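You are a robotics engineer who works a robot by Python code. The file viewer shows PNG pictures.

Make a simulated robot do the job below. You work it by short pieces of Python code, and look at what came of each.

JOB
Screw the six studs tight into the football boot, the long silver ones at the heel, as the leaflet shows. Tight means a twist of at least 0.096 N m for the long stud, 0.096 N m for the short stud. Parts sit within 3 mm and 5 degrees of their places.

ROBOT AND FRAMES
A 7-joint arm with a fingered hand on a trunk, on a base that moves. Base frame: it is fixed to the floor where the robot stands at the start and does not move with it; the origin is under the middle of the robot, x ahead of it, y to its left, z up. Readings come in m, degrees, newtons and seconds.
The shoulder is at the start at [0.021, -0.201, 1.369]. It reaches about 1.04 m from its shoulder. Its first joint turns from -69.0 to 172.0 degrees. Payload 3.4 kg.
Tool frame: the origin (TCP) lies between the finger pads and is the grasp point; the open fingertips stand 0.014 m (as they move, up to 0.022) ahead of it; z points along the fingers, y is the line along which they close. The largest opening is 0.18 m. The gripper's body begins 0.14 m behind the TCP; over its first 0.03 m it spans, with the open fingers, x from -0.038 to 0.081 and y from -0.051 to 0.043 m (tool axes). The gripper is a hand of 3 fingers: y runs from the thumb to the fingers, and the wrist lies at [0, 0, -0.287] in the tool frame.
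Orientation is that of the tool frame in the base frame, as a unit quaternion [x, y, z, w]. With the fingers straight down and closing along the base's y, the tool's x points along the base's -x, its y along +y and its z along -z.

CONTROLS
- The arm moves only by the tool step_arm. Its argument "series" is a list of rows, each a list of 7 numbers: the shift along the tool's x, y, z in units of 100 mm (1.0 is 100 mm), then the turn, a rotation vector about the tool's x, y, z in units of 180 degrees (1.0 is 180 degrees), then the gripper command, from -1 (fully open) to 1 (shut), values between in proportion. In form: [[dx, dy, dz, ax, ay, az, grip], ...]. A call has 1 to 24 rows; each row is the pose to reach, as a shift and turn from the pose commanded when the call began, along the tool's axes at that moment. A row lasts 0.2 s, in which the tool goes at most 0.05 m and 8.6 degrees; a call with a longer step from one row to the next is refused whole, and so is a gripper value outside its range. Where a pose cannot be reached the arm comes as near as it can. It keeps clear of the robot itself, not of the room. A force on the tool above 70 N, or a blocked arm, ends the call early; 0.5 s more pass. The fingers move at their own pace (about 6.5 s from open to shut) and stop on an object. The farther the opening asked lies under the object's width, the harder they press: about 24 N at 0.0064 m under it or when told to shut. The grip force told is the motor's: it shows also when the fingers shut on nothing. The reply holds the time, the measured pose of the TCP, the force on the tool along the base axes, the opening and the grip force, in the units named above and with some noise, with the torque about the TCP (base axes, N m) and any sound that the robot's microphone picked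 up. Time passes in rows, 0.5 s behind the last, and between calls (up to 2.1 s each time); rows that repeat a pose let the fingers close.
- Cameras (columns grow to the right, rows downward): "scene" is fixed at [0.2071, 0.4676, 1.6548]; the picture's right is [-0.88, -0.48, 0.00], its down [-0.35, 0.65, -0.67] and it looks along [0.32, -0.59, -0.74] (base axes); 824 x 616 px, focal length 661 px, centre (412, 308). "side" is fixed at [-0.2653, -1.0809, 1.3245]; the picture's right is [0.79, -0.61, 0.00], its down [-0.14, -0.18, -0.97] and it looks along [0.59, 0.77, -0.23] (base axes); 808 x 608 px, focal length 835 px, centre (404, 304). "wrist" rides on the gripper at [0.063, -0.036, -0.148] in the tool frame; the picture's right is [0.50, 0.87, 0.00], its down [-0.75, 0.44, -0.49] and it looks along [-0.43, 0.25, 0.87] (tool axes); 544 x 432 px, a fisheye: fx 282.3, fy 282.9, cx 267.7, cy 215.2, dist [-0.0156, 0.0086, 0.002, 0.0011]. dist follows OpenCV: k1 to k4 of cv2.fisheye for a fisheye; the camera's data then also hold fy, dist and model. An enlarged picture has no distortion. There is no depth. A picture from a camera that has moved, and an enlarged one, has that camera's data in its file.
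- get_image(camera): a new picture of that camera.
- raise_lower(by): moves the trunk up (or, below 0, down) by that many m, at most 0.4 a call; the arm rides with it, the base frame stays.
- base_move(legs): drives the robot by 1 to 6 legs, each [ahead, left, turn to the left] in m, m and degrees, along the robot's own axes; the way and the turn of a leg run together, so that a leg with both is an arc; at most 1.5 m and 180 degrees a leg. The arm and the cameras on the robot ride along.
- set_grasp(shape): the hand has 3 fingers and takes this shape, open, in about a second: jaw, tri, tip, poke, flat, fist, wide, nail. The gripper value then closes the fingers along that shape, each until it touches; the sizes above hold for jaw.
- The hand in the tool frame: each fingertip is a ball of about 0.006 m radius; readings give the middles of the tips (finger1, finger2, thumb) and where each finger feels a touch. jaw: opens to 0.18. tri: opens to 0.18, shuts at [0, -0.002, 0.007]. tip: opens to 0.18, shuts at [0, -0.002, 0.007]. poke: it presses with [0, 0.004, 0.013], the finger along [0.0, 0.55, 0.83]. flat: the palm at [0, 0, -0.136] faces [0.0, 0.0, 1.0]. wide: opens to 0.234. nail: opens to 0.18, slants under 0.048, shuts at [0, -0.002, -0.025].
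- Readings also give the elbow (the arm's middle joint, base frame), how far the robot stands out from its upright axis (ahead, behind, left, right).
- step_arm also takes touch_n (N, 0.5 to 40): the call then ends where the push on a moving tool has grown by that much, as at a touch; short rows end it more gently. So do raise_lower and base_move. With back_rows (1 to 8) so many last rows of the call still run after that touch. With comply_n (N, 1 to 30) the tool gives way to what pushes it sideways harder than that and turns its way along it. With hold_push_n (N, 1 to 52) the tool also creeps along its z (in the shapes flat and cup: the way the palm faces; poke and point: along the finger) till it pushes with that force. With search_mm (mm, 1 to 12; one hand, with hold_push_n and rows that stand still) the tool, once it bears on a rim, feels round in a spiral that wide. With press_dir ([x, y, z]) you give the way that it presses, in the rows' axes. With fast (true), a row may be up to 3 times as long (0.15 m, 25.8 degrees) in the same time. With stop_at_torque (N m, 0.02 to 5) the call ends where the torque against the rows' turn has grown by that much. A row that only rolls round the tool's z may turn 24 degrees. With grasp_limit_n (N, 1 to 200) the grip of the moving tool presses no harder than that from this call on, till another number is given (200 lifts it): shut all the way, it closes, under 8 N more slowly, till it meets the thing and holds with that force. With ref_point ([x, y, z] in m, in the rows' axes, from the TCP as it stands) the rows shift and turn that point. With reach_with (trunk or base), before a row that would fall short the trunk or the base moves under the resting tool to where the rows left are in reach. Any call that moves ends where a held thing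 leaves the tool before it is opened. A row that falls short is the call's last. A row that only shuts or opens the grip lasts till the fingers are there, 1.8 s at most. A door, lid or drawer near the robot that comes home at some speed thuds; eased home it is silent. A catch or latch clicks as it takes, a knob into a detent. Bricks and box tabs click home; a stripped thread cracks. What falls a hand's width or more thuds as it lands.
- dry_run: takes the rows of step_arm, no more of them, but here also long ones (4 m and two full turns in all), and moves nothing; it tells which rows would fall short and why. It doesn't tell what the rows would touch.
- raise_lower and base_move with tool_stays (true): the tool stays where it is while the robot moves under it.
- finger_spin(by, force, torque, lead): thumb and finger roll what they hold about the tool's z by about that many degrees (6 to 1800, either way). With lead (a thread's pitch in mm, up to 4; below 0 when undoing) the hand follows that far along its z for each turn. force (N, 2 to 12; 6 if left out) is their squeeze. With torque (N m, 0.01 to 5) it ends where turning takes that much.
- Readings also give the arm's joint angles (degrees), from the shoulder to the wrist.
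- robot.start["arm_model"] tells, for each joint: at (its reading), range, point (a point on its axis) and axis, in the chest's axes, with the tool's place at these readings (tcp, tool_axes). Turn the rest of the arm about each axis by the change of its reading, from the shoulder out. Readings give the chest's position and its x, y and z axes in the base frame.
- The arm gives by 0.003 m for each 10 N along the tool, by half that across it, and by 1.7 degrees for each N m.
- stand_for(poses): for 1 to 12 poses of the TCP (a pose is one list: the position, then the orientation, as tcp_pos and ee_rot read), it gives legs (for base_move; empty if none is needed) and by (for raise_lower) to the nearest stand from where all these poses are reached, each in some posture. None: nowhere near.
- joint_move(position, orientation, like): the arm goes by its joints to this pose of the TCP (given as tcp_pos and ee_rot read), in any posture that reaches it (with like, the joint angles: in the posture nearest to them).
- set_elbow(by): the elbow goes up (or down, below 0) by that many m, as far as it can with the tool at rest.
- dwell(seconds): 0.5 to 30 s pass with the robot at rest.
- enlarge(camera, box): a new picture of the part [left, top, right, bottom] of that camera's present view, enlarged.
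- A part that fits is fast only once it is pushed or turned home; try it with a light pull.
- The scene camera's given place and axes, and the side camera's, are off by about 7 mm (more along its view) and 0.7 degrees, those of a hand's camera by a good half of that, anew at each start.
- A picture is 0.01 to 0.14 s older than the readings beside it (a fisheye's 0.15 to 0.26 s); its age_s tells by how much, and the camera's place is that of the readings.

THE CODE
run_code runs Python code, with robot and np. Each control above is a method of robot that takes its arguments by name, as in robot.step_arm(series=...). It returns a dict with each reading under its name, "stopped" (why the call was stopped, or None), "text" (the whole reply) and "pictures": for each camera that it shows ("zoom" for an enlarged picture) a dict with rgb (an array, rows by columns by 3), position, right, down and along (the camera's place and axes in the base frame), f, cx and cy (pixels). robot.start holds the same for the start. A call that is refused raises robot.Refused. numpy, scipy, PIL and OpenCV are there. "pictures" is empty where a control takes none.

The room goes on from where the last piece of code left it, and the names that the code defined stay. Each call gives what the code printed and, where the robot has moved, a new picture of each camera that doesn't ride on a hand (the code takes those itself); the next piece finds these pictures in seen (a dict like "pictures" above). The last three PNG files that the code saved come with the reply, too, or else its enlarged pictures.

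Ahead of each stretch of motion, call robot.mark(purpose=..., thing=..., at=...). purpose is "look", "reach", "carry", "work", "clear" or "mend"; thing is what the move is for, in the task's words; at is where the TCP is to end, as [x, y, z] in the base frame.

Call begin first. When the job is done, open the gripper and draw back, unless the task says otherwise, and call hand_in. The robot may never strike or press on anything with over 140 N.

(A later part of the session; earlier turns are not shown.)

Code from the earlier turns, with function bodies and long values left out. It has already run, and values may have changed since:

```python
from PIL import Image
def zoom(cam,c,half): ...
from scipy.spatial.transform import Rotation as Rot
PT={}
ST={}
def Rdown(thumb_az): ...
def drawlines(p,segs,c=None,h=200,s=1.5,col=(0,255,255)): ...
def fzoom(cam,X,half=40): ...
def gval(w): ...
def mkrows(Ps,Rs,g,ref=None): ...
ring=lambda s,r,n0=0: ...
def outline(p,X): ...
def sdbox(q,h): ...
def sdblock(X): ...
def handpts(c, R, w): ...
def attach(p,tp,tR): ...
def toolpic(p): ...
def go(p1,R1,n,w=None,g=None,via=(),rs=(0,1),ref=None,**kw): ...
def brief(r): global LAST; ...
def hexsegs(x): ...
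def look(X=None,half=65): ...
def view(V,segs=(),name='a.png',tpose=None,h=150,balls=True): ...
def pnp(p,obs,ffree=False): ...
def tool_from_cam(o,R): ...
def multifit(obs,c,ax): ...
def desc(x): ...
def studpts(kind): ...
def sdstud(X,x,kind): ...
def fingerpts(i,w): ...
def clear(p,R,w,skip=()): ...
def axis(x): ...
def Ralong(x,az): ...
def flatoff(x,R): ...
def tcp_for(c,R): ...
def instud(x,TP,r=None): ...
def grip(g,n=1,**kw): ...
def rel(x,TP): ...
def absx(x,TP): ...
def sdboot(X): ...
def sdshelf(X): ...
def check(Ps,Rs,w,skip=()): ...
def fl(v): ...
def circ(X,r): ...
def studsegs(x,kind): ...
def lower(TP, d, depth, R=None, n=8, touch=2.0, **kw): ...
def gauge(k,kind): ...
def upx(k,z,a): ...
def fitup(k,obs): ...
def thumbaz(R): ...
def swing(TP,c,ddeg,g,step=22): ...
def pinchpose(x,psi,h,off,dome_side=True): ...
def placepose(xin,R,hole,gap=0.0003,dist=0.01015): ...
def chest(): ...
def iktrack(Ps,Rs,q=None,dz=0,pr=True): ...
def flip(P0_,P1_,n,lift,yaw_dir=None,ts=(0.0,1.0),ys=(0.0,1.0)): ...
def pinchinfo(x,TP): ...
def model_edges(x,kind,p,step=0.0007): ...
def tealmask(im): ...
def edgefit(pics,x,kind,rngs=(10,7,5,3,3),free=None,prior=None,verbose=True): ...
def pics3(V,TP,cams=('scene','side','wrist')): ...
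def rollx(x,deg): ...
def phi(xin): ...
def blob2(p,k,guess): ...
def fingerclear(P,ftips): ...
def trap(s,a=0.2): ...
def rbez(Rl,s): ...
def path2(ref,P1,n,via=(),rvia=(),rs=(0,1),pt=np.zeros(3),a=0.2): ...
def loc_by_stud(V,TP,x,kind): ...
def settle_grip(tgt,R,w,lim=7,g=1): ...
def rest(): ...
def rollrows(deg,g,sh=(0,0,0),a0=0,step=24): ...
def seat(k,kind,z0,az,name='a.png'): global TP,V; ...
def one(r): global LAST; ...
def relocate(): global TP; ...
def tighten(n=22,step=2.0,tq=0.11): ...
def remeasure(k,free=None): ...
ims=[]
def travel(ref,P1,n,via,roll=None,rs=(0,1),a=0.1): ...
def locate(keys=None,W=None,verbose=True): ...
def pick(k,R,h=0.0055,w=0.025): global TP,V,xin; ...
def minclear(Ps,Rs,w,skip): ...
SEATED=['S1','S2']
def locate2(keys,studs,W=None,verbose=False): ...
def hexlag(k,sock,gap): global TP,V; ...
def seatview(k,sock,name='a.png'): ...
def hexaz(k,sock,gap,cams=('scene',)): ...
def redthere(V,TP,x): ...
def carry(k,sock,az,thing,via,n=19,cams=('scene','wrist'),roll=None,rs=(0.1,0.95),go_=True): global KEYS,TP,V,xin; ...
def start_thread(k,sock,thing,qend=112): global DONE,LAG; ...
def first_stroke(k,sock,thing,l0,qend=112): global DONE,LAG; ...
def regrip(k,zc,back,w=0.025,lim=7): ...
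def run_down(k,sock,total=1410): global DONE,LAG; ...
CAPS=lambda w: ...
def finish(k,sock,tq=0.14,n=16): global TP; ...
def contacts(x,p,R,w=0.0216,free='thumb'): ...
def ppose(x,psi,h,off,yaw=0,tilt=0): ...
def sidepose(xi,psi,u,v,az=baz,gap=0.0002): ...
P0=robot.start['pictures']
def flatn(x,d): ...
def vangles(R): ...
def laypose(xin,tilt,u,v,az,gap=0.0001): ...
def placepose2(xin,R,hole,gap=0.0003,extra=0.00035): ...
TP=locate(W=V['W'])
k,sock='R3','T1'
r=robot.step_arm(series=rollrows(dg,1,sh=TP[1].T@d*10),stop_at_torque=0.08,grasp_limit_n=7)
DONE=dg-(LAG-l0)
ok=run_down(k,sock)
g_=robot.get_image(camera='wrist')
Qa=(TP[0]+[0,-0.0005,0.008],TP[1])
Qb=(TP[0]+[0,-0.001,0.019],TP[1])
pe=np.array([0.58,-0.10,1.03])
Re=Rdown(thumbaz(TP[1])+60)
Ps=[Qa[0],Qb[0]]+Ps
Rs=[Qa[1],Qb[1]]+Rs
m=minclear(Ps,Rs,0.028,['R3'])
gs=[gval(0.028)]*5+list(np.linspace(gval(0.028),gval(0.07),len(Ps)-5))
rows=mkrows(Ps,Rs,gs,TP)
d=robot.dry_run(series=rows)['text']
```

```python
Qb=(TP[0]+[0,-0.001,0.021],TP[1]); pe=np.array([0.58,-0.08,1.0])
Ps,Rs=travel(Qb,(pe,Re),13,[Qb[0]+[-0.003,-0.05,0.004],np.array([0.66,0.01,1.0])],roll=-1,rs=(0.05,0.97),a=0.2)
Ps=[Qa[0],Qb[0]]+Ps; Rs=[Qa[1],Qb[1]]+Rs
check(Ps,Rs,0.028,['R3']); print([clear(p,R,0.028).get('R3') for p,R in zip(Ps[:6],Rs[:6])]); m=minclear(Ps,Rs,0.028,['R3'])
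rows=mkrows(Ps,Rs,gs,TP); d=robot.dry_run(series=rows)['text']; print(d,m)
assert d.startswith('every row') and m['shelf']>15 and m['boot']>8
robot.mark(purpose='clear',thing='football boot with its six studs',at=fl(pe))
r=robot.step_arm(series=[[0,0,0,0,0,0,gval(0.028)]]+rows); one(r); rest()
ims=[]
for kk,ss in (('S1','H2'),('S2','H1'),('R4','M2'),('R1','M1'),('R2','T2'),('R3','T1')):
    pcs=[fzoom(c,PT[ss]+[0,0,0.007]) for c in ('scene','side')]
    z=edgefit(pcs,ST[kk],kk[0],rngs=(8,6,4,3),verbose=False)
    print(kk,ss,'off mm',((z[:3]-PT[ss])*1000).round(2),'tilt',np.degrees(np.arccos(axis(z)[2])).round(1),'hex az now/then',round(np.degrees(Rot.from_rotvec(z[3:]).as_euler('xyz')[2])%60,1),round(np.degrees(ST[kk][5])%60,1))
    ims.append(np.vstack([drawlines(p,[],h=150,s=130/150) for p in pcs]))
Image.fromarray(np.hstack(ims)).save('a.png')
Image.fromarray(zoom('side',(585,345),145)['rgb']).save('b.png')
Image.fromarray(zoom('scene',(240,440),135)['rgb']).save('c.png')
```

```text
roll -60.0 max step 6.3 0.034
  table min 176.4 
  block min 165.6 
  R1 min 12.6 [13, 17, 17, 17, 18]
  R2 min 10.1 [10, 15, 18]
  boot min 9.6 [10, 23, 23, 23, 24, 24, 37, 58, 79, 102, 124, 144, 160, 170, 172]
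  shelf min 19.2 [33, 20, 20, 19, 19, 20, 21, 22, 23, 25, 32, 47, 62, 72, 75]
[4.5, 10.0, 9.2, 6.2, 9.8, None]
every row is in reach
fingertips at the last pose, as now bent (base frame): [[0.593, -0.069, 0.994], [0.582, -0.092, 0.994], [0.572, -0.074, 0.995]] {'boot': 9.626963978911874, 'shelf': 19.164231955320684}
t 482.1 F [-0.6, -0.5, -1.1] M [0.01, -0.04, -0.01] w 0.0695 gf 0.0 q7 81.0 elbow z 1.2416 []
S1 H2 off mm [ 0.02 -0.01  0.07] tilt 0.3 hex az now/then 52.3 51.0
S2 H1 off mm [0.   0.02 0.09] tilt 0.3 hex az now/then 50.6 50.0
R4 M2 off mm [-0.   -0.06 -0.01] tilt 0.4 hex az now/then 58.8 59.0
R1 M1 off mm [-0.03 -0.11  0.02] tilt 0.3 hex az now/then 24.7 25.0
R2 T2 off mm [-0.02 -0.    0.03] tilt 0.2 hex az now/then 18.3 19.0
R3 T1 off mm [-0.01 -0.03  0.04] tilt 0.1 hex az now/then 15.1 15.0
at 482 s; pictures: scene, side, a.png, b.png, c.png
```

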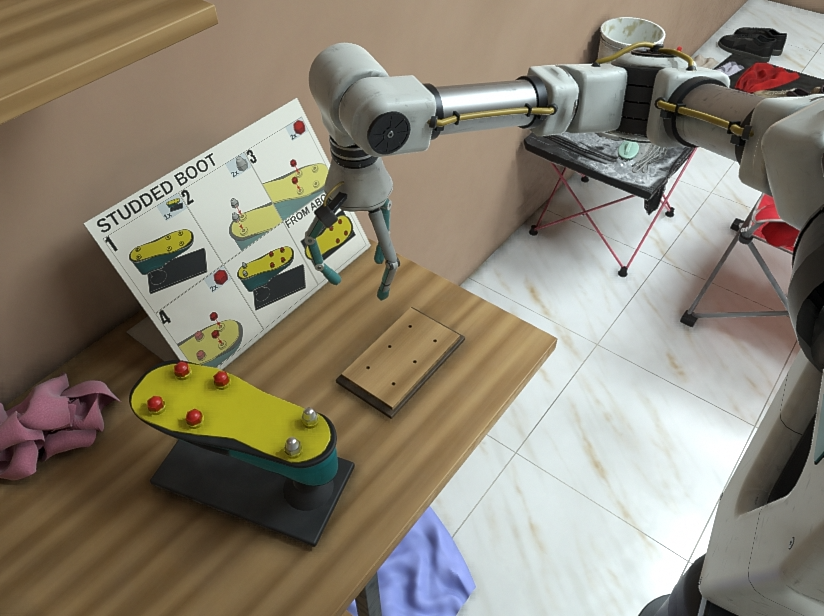

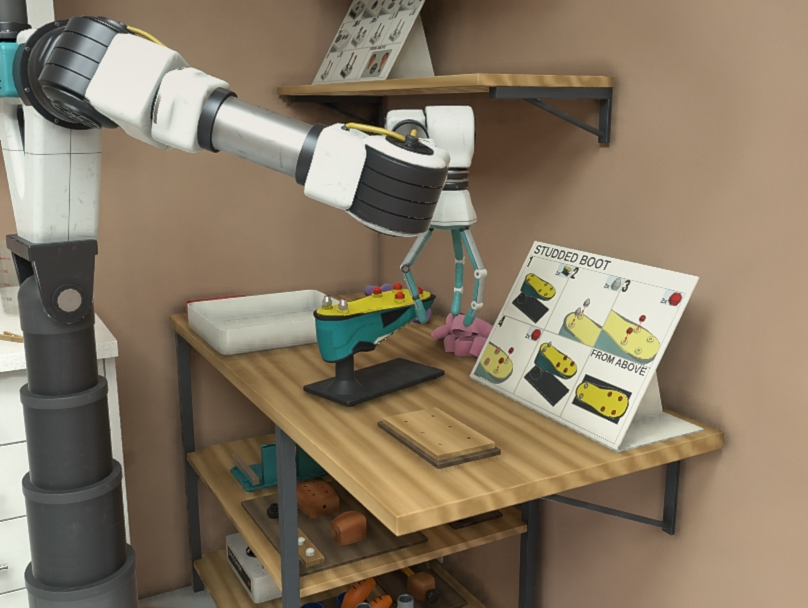

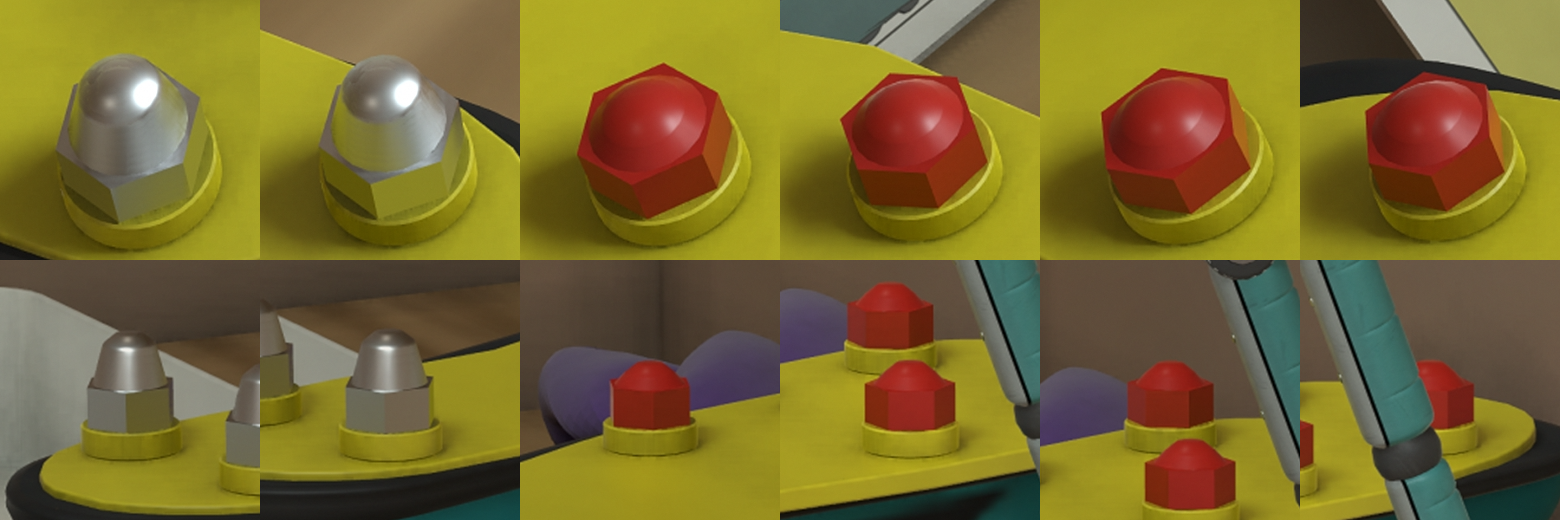

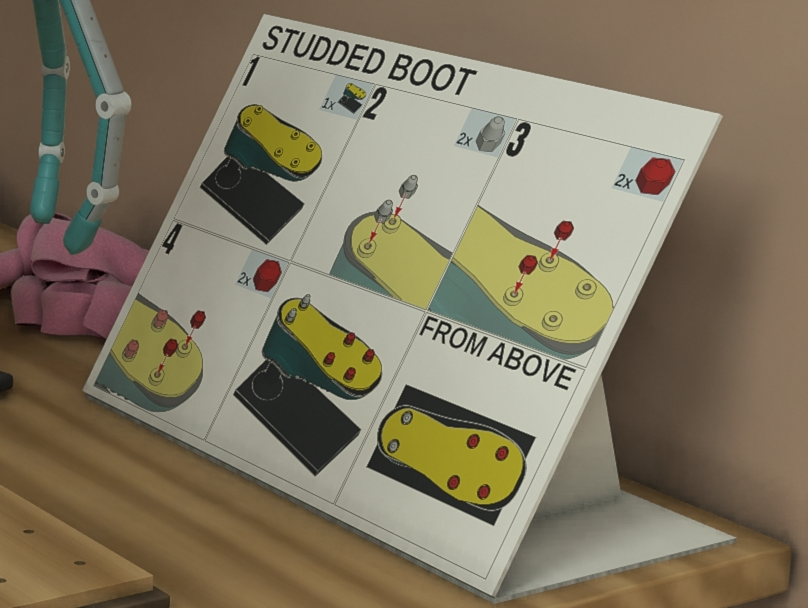

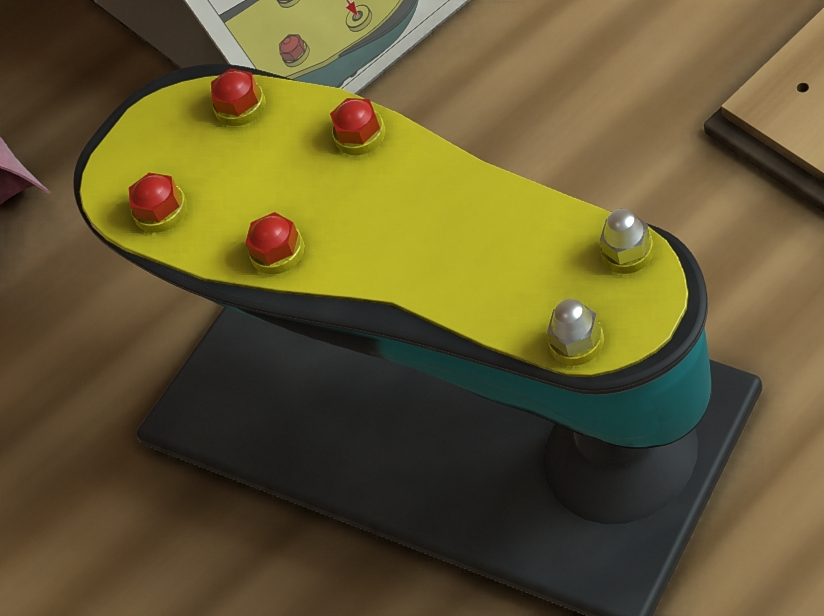

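```python
for c,nm in (('scene','a.png'),('side','b.png')):
    Image.fromarray(np.hstack([P0[c]['rgb'],seen[c]['rgb']])).save(nm)
```

```text
at 482 s; pictures: a.png, b.png
```

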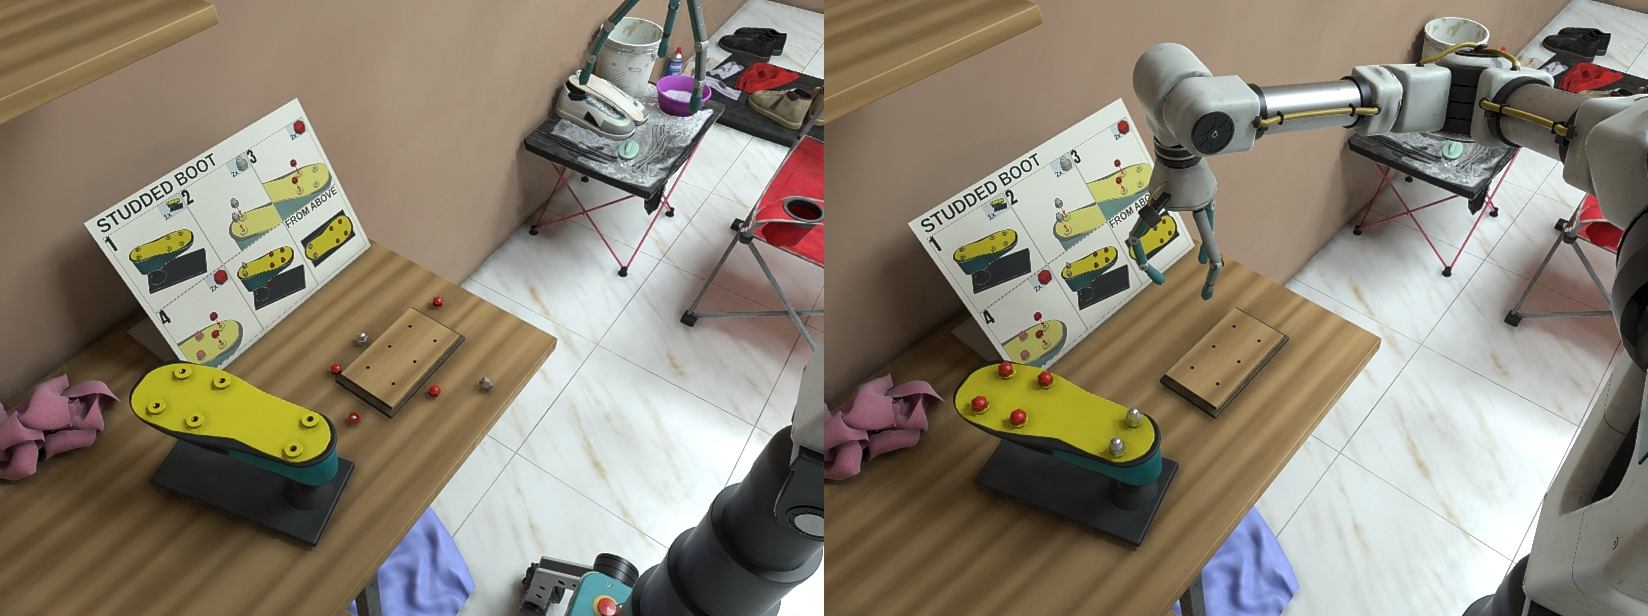

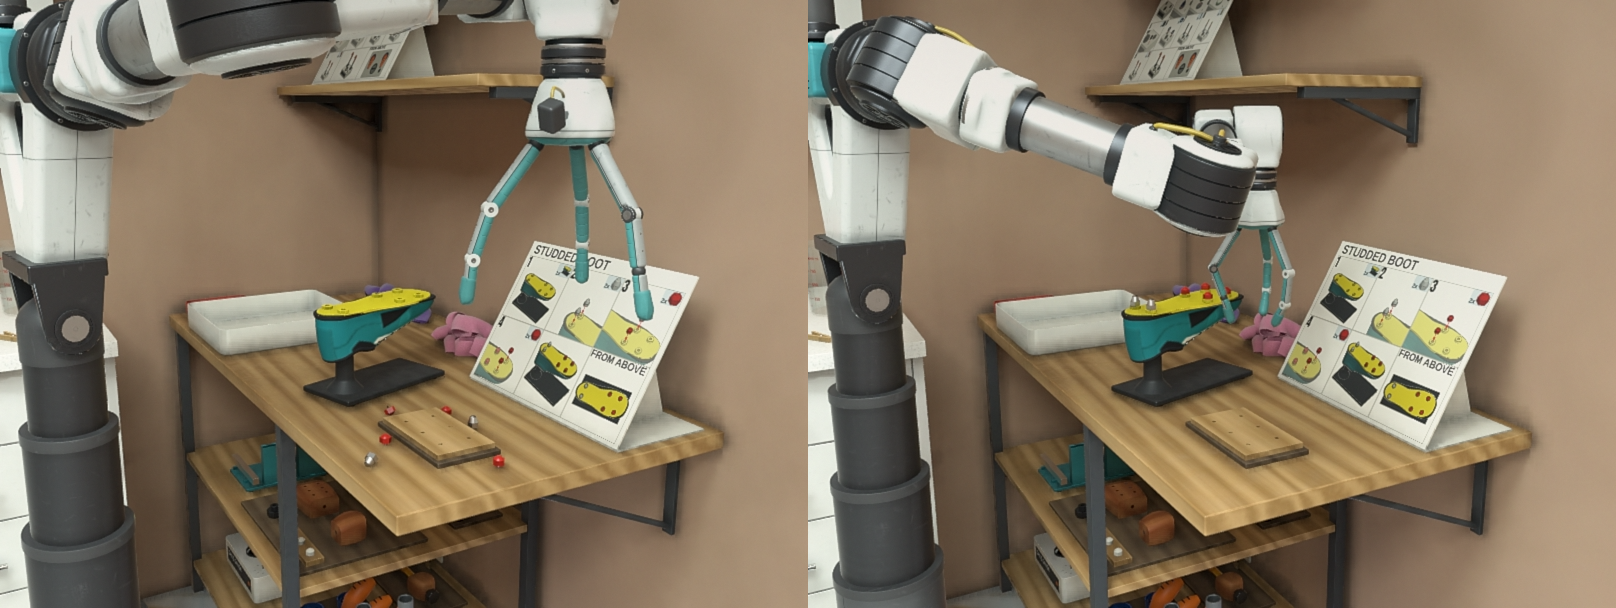

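Request:
hand_in()

```text
Handed in.
```

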